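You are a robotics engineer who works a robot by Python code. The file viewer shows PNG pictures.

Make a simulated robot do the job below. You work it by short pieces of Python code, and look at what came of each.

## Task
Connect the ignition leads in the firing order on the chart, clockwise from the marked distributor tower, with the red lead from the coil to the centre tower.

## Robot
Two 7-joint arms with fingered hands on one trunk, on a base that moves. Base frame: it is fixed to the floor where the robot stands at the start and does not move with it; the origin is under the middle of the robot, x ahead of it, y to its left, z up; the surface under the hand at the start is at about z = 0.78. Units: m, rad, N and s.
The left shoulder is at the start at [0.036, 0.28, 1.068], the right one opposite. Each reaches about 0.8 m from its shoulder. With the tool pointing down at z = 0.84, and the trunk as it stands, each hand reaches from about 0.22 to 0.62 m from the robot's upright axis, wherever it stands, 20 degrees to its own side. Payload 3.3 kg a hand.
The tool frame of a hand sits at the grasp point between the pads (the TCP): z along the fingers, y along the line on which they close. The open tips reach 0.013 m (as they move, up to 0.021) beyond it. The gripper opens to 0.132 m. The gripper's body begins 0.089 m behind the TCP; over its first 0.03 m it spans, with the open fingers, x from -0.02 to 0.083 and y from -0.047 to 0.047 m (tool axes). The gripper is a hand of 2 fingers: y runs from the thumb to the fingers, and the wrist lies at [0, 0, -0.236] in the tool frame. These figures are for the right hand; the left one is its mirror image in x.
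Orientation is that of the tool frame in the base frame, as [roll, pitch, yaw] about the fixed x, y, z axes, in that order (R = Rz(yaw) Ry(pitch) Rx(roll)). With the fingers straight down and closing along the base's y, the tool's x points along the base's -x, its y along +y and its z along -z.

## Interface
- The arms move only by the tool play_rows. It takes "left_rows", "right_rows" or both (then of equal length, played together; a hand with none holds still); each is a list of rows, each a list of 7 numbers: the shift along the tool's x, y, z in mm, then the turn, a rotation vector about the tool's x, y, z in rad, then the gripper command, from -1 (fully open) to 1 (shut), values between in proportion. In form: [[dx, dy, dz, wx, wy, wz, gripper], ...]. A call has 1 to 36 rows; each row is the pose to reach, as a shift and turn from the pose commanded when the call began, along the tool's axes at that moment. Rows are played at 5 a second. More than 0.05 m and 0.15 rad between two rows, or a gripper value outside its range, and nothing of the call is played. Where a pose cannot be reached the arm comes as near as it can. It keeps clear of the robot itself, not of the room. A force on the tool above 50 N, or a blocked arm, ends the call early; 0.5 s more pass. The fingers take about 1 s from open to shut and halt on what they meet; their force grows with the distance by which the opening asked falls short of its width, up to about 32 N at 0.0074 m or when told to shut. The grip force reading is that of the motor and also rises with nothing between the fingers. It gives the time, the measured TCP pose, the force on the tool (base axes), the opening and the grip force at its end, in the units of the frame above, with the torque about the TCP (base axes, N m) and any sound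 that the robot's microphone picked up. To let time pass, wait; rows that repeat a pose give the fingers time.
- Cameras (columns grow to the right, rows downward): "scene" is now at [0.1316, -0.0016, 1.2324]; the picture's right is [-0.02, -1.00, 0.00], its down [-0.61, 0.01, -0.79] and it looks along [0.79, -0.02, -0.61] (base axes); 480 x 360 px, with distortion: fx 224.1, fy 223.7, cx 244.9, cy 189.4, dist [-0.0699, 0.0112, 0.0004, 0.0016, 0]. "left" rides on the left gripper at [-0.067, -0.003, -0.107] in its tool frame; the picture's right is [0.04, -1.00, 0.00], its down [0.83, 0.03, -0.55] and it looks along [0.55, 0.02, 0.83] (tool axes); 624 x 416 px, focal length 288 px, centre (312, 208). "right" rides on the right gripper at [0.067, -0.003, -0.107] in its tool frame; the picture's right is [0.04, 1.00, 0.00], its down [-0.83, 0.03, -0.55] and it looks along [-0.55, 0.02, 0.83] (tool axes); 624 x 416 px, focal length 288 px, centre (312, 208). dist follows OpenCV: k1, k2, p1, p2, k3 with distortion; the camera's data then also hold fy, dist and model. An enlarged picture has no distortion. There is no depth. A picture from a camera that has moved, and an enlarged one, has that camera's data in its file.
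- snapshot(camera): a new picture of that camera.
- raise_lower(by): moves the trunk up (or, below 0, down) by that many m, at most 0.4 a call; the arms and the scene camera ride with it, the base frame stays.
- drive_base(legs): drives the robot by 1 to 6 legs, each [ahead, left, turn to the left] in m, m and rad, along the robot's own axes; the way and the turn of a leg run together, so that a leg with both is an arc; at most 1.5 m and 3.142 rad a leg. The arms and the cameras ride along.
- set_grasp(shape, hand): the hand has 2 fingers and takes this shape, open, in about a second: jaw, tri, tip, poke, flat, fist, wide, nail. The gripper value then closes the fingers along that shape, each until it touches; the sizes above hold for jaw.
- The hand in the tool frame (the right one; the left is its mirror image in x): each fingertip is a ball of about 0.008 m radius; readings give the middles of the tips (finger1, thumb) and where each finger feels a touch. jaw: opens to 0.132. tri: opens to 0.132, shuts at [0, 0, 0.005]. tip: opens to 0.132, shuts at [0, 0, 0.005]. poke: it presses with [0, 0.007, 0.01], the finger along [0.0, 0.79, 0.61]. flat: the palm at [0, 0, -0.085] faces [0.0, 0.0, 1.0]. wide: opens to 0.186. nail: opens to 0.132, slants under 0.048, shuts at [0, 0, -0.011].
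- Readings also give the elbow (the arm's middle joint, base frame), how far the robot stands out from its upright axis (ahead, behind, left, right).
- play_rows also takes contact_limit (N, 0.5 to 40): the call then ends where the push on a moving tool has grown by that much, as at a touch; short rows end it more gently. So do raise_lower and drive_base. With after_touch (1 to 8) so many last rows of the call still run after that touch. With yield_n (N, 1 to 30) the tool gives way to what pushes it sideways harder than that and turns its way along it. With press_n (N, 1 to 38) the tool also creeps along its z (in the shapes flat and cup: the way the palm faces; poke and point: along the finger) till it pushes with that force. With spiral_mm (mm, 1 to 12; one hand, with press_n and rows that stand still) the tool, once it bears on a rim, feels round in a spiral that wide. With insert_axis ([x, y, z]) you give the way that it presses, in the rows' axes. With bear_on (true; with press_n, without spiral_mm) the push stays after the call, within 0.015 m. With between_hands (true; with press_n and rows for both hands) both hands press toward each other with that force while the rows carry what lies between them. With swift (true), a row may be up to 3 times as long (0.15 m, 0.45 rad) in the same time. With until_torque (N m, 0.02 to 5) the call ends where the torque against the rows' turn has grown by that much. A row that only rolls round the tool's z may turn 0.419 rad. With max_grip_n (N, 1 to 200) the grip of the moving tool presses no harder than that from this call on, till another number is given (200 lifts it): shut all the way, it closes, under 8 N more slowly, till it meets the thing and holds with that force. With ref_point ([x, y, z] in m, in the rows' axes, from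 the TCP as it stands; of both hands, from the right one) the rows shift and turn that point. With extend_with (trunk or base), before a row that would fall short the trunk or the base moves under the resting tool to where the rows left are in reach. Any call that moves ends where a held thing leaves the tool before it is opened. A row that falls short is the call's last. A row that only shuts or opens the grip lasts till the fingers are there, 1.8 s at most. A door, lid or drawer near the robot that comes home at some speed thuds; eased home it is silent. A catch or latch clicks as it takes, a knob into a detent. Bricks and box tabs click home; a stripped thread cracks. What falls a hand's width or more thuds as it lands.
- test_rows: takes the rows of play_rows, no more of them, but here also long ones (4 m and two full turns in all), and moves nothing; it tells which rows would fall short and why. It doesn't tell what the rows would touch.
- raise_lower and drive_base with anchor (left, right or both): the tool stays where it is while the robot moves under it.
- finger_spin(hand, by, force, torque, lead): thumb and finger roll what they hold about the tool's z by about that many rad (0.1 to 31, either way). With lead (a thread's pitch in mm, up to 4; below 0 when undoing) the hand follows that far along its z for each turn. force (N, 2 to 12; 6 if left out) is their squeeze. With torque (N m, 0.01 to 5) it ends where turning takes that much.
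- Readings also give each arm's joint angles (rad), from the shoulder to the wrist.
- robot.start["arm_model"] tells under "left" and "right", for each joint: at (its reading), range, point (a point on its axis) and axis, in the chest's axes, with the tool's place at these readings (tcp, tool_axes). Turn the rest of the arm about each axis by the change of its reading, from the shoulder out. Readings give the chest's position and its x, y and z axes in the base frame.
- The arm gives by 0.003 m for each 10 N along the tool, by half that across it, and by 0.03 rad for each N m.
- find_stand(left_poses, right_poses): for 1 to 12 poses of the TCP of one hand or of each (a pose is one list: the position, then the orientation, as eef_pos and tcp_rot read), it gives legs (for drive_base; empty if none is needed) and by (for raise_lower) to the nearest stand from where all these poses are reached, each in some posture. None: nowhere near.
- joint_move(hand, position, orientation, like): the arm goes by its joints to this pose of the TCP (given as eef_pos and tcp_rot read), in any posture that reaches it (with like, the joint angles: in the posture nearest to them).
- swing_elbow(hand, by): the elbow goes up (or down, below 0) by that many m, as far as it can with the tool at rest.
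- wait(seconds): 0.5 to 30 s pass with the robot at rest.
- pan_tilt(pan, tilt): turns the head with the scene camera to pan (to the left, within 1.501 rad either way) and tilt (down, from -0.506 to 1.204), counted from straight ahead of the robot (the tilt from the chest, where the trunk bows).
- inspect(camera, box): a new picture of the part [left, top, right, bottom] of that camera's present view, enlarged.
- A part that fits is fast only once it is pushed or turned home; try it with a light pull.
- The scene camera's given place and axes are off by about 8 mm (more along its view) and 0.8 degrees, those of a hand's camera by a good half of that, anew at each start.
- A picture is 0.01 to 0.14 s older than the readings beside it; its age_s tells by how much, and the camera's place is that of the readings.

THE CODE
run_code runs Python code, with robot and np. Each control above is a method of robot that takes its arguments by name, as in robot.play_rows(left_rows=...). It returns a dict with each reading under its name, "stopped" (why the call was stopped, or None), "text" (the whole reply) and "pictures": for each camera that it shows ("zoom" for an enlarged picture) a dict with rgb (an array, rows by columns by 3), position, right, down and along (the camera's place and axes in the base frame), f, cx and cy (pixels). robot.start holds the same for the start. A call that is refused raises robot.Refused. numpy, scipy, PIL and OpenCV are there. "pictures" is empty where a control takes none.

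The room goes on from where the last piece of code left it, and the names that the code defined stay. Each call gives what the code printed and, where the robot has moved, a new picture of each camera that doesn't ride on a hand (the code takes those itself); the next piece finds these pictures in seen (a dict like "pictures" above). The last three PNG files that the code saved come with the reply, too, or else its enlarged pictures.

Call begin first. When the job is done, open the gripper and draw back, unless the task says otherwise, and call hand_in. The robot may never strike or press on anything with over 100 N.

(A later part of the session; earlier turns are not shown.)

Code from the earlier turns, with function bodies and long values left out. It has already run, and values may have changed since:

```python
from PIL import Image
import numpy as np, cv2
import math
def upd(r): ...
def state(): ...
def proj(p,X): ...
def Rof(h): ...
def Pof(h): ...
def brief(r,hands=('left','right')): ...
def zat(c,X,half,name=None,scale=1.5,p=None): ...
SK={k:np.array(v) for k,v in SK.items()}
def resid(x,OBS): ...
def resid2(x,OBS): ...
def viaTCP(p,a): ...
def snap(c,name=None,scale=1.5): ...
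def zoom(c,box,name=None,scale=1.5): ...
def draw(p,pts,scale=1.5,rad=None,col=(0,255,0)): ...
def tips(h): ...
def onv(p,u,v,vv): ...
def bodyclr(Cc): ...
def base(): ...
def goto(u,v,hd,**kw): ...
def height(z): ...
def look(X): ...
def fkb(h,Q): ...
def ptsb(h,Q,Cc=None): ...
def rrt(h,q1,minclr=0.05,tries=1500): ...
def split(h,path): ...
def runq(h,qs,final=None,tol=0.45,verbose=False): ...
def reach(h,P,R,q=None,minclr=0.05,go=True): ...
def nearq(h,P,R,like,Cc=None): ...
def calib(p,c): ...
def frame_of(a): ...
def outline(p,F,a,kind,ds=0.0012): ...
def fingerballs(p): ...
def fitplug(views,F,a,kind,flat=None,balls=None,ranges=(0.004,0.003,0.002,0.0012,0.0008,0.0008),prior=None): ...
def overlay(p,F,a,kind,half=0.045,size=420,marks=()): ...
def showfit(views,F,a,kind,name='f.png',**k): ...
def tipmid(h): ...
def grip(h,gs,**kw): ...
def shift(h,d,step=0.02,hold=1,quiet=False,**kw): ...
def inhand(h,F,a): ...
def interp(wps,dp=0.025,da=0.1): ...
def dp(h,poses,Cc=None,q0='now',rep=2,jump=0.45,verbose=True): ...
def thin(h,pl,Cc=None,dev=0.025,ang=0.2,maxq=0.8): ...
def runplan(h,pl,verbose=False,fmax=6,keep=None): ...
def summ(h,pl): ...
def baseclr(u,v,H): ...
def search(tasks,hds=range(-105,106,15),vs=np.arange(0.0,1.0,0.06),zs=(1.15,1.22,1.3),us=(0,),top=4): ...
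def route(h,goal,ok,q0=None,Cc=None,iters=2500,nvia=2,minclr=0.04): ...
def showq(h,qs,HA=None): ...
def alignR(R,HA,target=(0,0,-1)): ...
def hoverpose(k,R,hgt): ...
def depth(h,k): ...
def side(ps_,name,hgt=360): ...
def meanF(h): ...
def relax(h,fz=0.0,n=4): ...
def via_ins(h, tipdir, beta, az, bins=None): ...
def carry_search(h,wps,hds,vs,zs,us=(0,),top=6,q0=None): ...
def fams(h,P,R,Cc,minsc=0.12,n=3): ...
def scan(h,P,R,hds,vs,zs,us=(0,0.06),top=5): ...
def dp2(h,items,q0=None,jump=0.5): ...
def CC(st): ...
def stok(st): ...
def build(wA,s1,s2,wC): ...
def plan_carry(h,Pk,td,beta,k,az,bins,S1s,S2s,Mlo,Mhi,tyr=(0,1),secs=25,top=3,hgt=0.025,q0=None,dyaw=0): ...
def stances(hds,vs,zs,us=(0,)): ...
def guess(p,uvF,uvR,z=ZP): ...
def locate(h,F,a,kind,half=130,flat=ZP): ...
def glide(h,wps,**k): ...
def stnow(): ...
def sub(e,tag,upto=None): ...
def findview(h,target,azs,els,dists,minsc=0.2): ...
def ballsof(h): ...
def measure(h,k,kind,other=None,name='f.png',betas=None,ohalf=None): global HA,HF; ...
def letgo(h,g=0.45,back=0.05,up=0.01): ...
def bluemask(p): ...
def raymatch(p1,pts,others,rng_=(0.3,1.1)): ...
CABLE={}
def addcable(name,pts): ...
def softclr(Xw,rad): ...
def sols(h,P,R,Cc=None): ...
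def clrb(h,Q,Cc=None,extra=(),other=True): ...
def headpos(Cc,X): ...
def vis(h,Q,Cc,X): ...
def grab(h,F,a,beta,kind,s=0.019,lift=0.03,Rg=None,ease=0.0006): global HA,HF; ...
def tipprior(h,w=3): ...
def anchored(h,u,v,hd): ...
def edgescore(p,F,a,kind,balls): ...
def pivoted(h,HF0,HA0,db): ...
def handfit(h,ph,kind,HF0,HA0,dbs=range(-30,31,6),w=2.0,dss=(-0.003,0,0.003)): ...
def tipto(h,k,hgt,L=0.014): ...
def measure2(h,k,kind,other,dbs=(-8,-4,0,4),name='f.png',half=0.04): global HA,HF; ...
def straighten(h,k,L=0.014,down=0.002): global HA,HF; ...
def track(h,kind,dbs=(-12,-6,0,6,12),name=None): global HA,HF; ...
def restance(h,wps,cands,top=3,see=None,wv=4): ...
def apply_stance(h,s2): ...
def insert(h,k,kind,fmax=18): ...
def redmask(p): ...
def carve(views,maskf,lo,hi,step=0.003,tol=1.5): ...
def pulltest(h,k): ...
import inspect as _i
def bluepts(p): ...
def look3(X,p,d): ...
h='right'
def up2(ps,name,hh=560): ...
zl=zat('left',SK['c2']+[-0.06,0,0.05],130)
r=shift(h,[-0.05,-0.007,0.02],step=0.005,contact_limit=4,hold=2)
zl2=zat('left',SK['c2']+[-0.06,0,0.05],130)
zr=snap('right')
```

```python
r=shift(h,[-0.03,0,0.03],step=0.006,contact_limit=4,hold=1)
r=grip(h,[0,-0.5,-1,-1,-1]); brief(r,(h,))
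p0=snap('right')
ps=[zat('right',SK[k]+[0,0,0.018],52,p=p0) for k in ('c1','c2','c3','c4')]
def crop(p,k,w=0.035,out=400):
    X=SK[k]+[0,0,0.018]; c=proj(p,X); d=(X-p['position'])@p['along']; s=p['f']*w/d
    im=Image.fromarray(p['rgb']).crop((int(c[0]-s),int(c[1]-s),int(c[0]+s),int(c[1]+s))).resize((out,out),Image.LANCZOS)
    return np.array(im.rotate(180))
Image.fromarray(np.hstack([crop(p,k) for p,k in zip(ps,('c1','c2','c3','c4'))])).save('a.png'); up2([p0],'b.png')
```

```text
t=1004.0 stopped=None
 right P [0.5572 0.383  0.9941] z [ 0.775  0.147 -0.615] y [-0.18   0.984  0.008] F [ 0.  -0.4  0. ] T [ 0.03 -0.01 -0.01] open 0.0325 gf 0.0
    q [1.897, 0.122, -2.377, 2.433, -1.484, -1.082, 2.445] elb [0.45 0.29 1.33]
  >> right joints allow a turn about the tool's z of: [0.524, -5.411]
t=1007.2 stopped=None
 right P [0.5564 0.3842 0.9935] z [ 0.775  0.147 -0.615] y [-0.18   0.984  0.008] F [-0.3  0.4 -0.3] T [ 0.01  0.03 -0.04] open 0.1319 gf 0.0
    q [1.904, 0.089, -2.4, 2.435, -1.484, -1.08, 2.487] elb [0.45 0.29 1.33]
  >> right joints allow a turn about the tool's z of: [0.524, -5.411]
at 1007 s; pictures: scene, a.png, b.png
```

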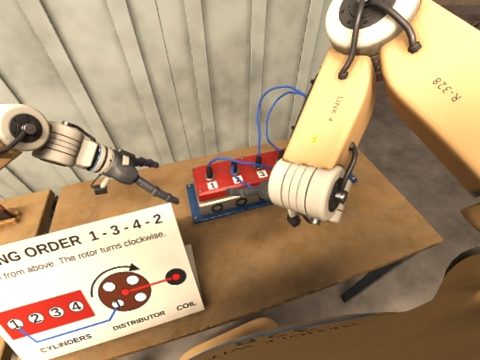

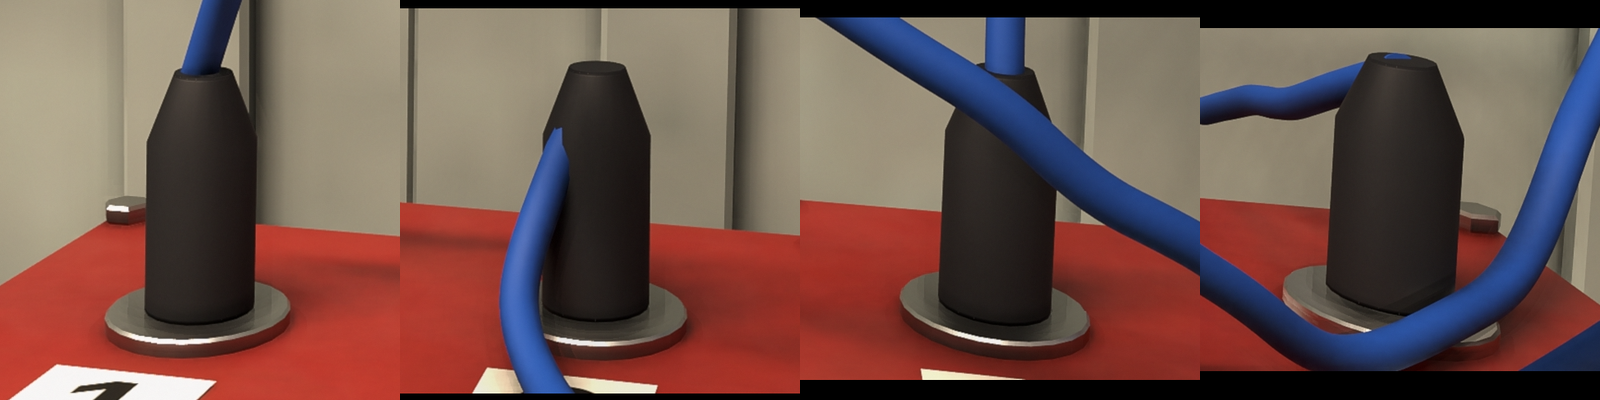

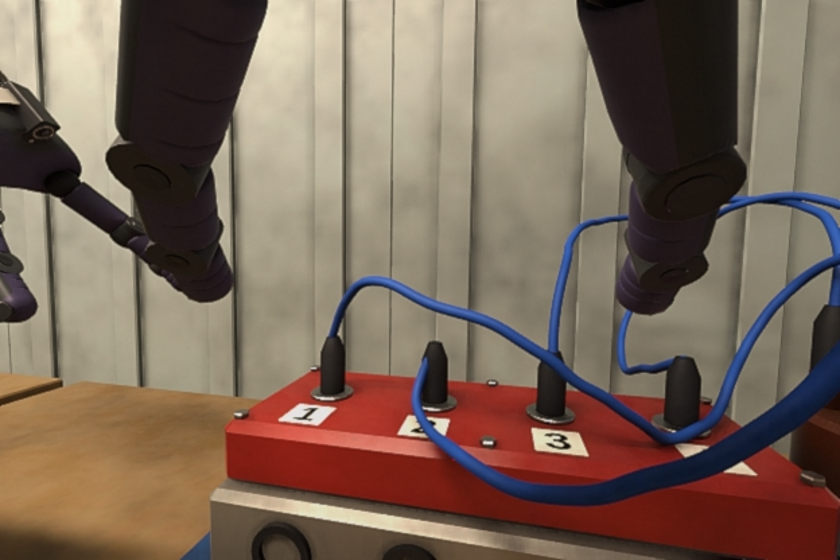

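```python
zl=zat('left',SK['C']+[0,0,0.02],52); up2([zl],'a.png',600)
r=shift('left',[0,0.02,0.12],step=0.02,contact_limit=5)
r=shift('right',[-0.02,0,0.06],step=0.01,contact_limit=4)
print(SK)
b=findview('right',(SK['C']*2+SK['coil'])/3+[0,0,0.02],(-50,-35,-20),(15,22,30),(0.3,0.36,0.42))
if b: reach('right',b[1],b[2],b[3],go=False)
```

```text
t=1012.5 stopped=None
 left P [0.6434 0.6271 1.0956] z [ 0.158 -0.603 -0.782] y [-0.966 -0.257  0.004] F [ 0.2 -1.2  0.4] T [-0.02  0.03 -0.01] open 0.1315 gf 0.0
    q [1.696, 0.201, -1.401, 0.932, -1.232, 0.37, -0.553] elb [0.4  0.89 1.3 ]
  >> left joints allow a turn about the tool's z of: [3.316, -3.665]
t=1014.3 stopped=None
 right P [0.5491 0.3839 1.0195] z [ 0.775  0.145 -0.615] y [-0.178  0.984  0.007] F [-0.1  0.5  0.1] T [0.   0.03 0.  ] open 0.1319 gf 0.2
    q [2.149, -0.099, -2.562, 2.512, -1.171, -1.026, 2.512] elb [0.42 0.34 1.39]
  >> right hand out of reach, approached as far as the arm can: row 4 (row 4: joint 3, 4 at its end (1 is at the shoulder); short by 0.012 m and 0.0 rad)
  >> right joints allow a turn about the tool's z of: [0.524, -5.585]
{'coil': array([0.71779288, 0.01159185, 0.92977405]), 'NR': array([0.67676537, 0.1051066 , 0.92993634]), 'NL': array([0.67714382, 0.14896618, 0.93001726]), 'C': array([0.69871218, 0.12679431, 0.93010135]), 'FR': array([0.72042531, 0.10467684, 0.93000997]), 'FL': array([0.72101918, 0.14853665, 0.92990128]), 'c4': array([0.69971882, 0.241781  , 0.8953537 ]), 'c3': array([0.70055503, 0.32168373, 0.89558289]), 'c2': array([0.701042  , 0.40149682, 0.89603072]), 'c1': array([0.70175611, 0.48135449, 0.8961465 ])}
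view [0.61 0.21 1.04] [ 2.18  0.8  -2.26  2.08 -1.2  -0.35  2.52] (-50, 30, 0.3, 210)
[ 2.18  0.8  -2.26  2.08 -1.2  -0.35  2.52] [0.61 0.21 1.04] [array([0.065]), array([0.116])]
at 1014 s; pictures: scene, a.png
```

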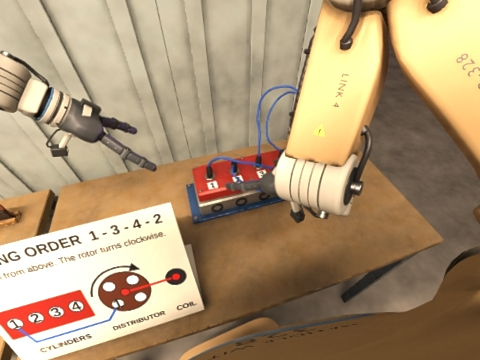

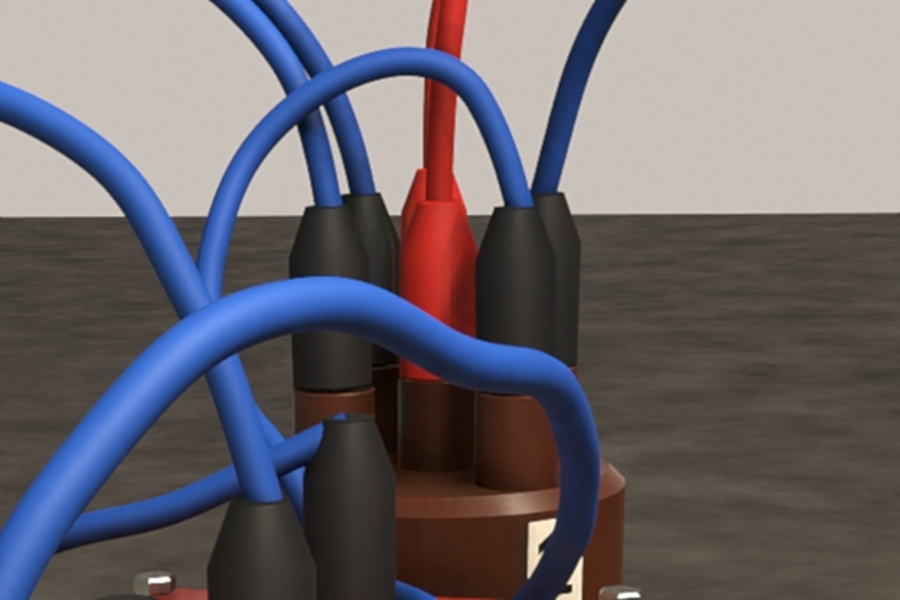

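```python
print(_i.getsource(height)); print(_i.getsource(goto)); print(list(CABLE))
r=shift('left',[-0.03,0.05,0.15],step=0.02,contact_limit=5)
R0=Rof('right')
qs=reach('right',np.array([0.56,0.36,1.17]),R0,go=False)
```

```text
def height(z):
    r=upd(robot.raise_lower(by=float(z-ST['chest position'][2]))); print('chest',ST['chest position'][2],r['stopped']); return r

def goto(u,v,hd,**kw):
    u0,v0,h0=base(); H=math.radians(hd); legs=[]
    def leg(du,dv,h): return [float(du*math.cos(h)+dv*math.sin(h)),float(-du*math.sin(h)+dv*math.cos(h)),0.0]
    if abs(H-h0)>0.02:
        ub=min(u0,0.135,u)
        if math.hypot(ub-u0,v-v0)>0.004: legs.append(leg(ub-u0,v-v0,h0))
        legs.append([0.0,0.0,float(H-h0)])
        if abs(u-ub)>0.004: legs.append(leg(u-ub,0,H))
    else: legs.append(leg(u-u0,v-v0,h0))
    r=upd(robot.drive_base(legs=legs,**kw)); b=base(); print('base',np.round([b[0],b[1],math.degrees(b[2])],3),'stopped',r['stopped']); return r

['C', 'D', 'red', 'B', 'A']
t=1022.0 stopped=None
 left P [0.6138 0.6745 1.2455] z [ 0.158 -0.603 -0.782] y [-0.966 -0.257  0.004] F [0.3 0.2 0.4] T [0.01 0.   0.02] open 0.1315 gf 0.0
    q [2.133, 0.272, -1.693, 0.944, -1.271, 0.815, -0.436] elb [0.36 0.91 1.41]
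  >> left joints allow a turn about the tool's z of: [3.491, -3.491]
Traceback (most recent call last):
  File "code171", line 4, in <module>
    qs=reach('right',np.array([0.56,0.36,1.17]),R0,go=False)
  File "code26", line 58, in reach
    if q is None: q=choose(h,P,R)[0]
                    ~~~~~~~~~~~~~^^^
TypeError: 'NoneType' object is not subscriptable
at 1022 s; pictures: scene
```

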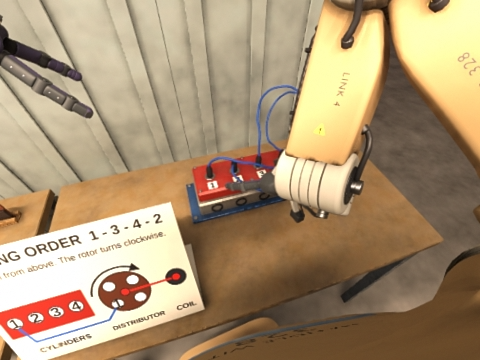

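```python
u0,v0,h0=base()
r=goto(0.0,v0,math.degrees(h0),contact_limit=6); state(); print(Pof('right'),Pof('left'))
if not r['stopped']:
    r=goto(0.0,v0-0.33,math.degrees(h0),contact_limit=6); state(); print(Pof('right'),Pof('left'))
look(np.array([0.70,0.22,0.93]))
p0=snap('right'); up2([p0],'b.png',700)
zr=zat('right',(SK['C']*2+SK['coil'])/3+[0,0,0.02],80,p=p0); up2([zr],'a.png',800)
```

```text
base [-2.000e-03  5.490e-01  4.897e+00] stopped None
[0.42987695 0.38402696 1.021     ] [0.49329076 0.67690234 1.2466    ]
base [5.000e-03 2.090e-01 5.126e+00] stopped None
[0.43424908 0.04686259 1.0196    ] [0.49682002 0.33906748 1.2462    ]
at 1034 s; pictures: scene, b.png, a.png
```

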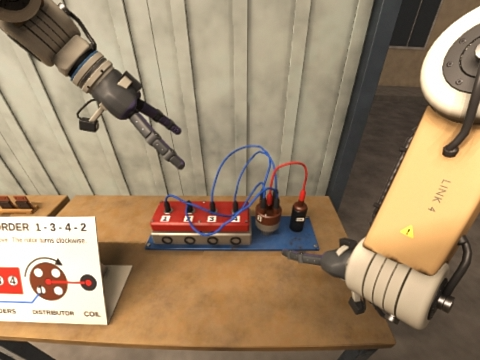

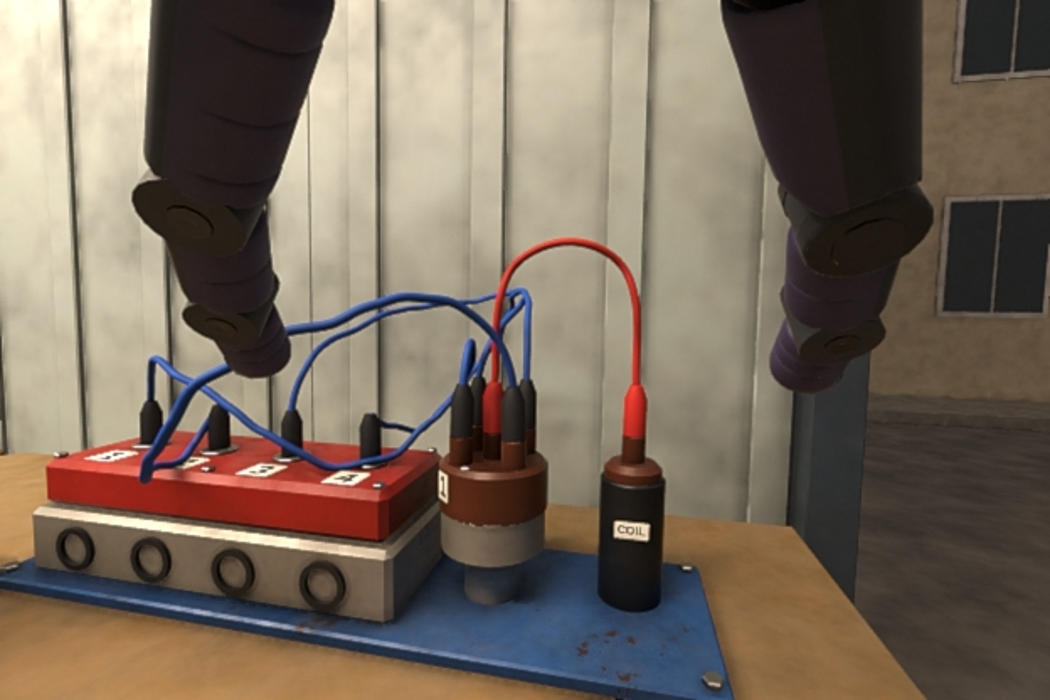

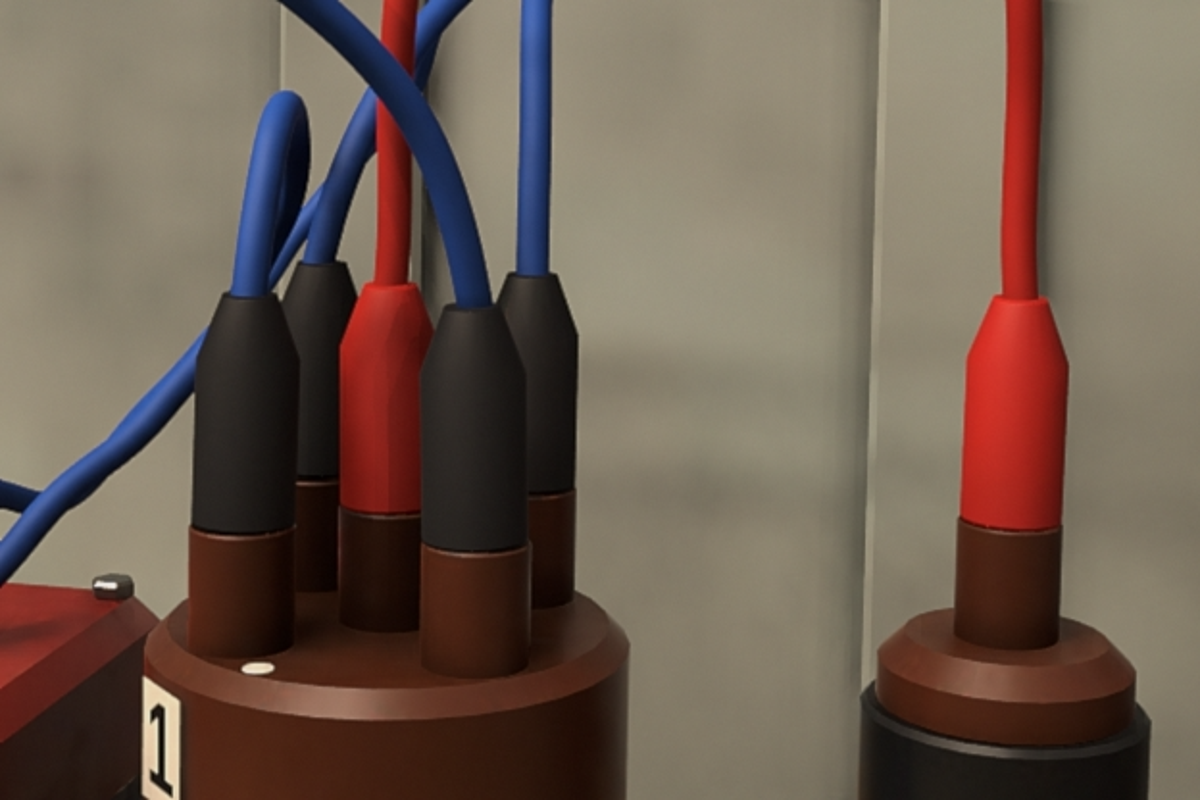

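```python
zs=zat('scene',np.array([0.69,0.25,0.97]),80)
Image.fromarray(zs['rgb']).resize((1280,960),Image.LANCZOS).save('a.png')
z2=zat('scene',np.array([0.69,0.17,0.99]),42)
Image.fromarray(z2['rgb']).resize((1120,840),Image.LANCZOS).save('b.png')
look(np.array([0.45,0.75,0.92])); z3=zat('scene',np.array([0.42,0.78,0.92]),130)
Image.fromarray(z3['rgb']).resize((900,675),Image.LANCZOS).save('c.png')
look(np.array([0.70,0.25,0.93]))
```

```text
at 1038 s; pictures: scene, a.png, b.png, c.png
```

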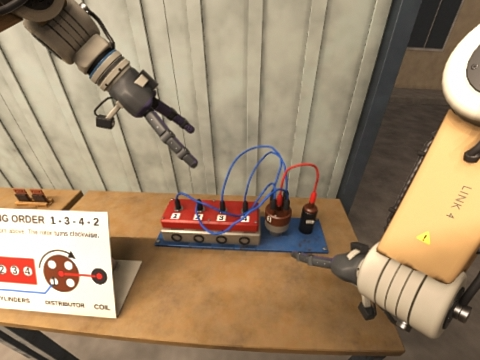

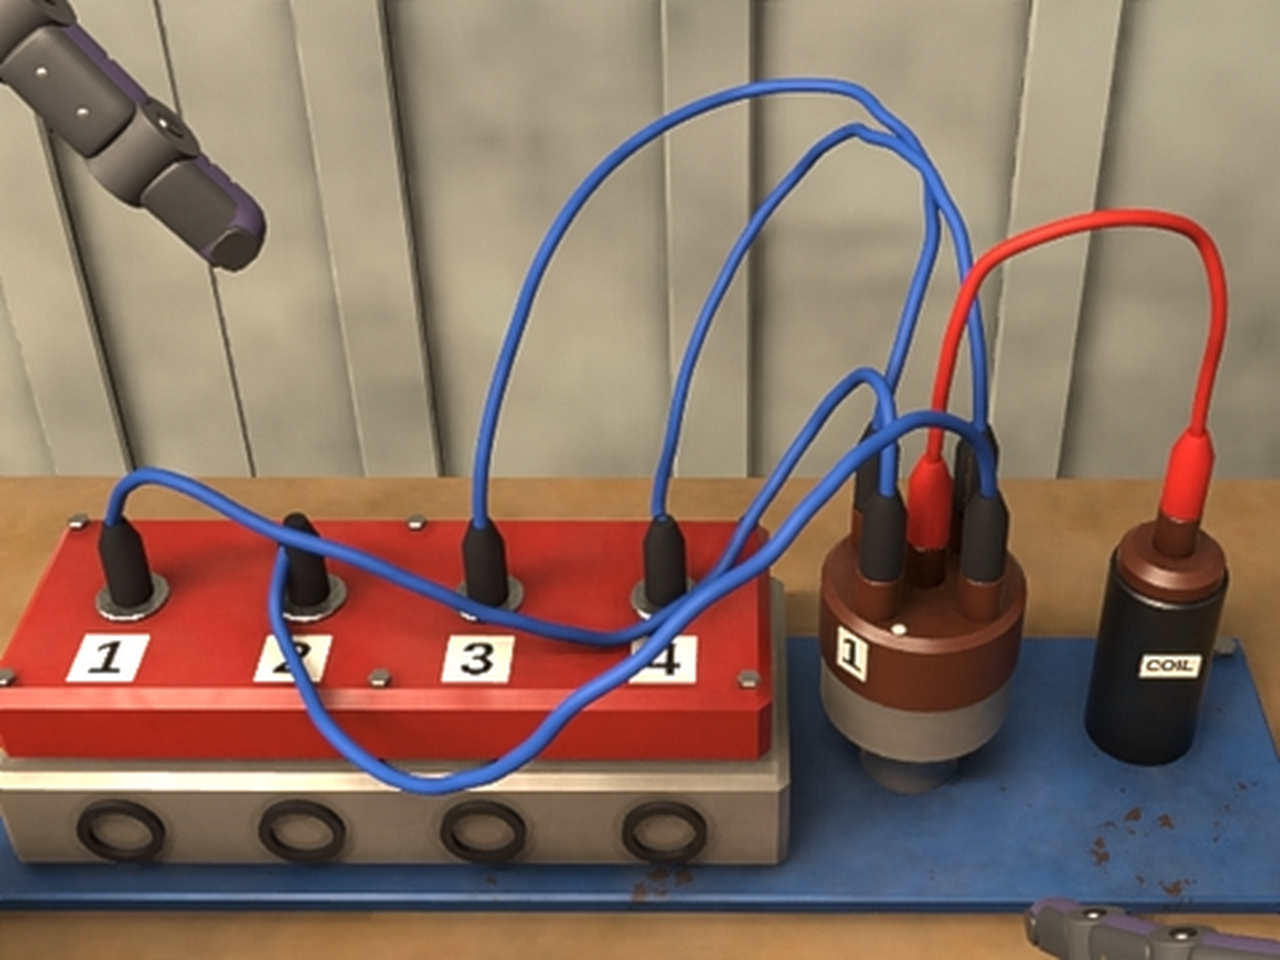

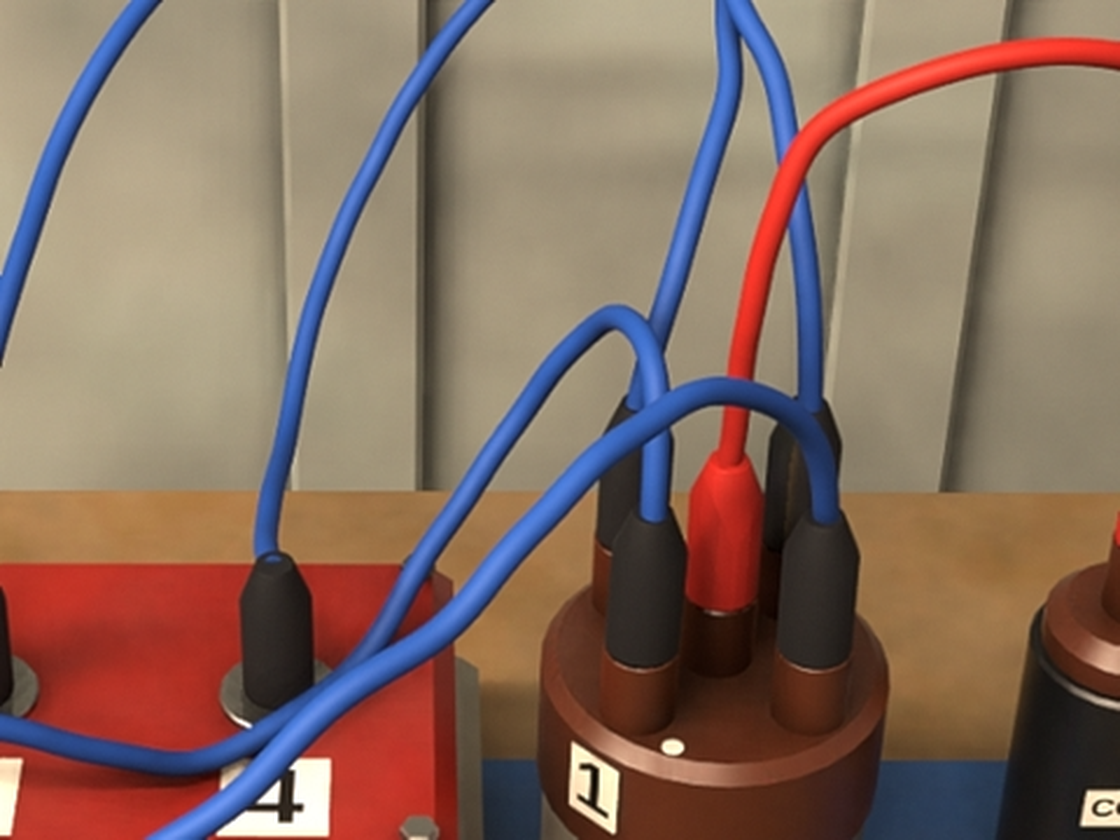

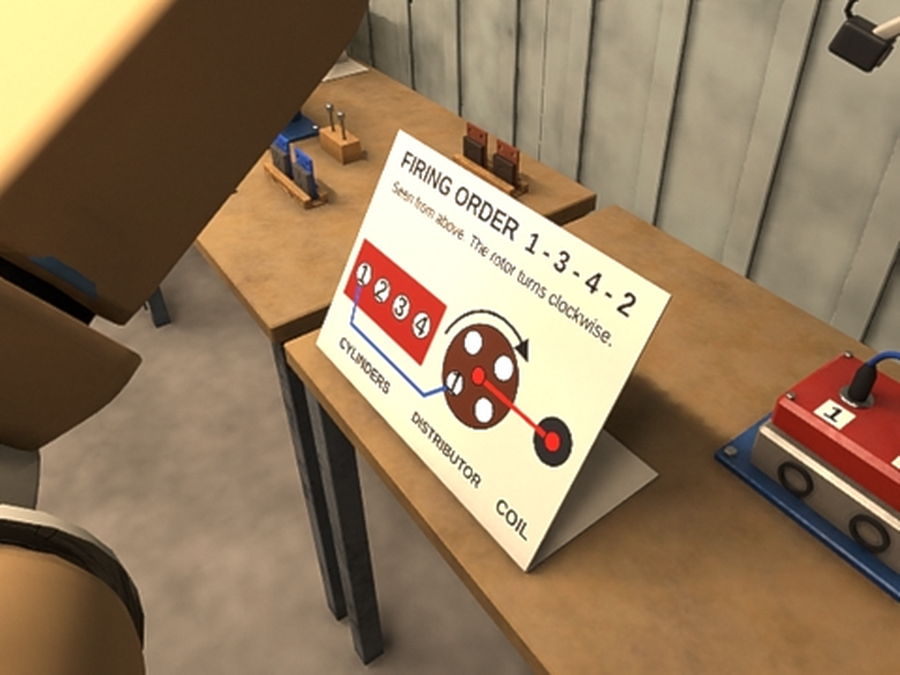

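```python
r=upd(robot.wait(seconds=3)); brief(r,('left','right'))
p=snap('left'); print(p['position'],p['along'], proj(p,np.array([0.76,0.2,1.0])))
try:
    z=zat('left',np.array([0.75,0.22,1.0]),130,p=p); up2([z],'a.png',850)
except Exception as e:
    print(e); up2([p],'a.png',700)
zr=zat('right',np.array([0.77,0.17,1.04]),60); up2([zr],'b.png',700)
```

```text
t=1040.6 stopped=None
 left P [0.4965 0.3395 1.2446] z [ 0.158 -0.603 -0.782] y [-0.966 -0.257  0.004] F [0.3 0.7 0.5] T [ 0.03 -0.   -0.01] open 0.1315 gf 0.0
    q [2.133, 0.272, -1.693, 0.946, -1.271, 0.815, -0.436] elb [0.24 0.57 1.41]
 right P [0.4342 0.0469 1.0196] z [ 0.775  0.147 -0.615] y [-0.181  0.983  0.007] F [-0.3  0.1  0.3] T [-0.   -0.03  0.01] open 0.1319 gf 0.0
    q [2.149, -0.094, -2.56, 2.512, -1.171, -1.025, 2.506] elb [0.3 0.  1.4]
[0.46285184 0.46225646 1.28393347] [ 0.23446405 -0.92473673 -0.29981426] [470.52206501  78.54224389]
at 1041 s; pictures: scene, a.png, b.png
```

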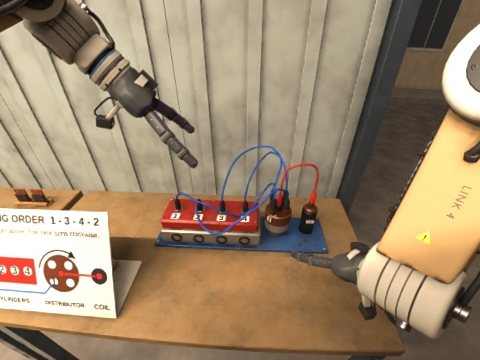

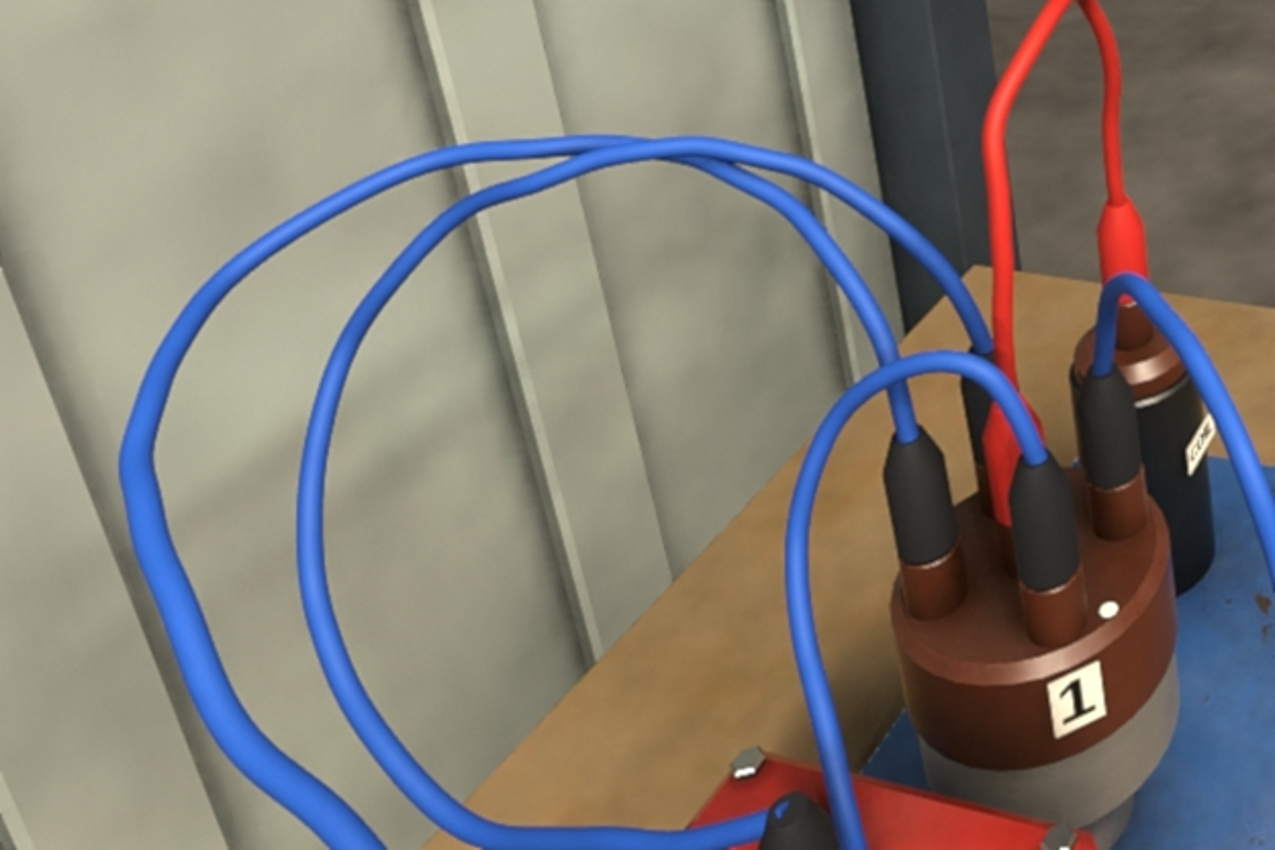

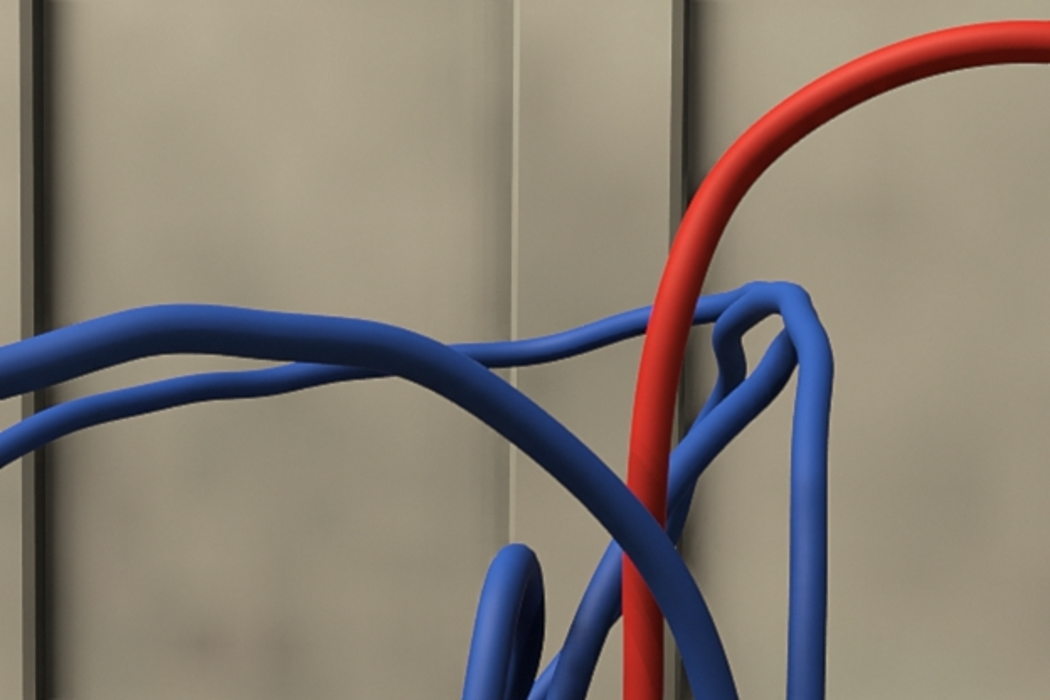

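Request:
hand_in()

```text
Handed in.
```

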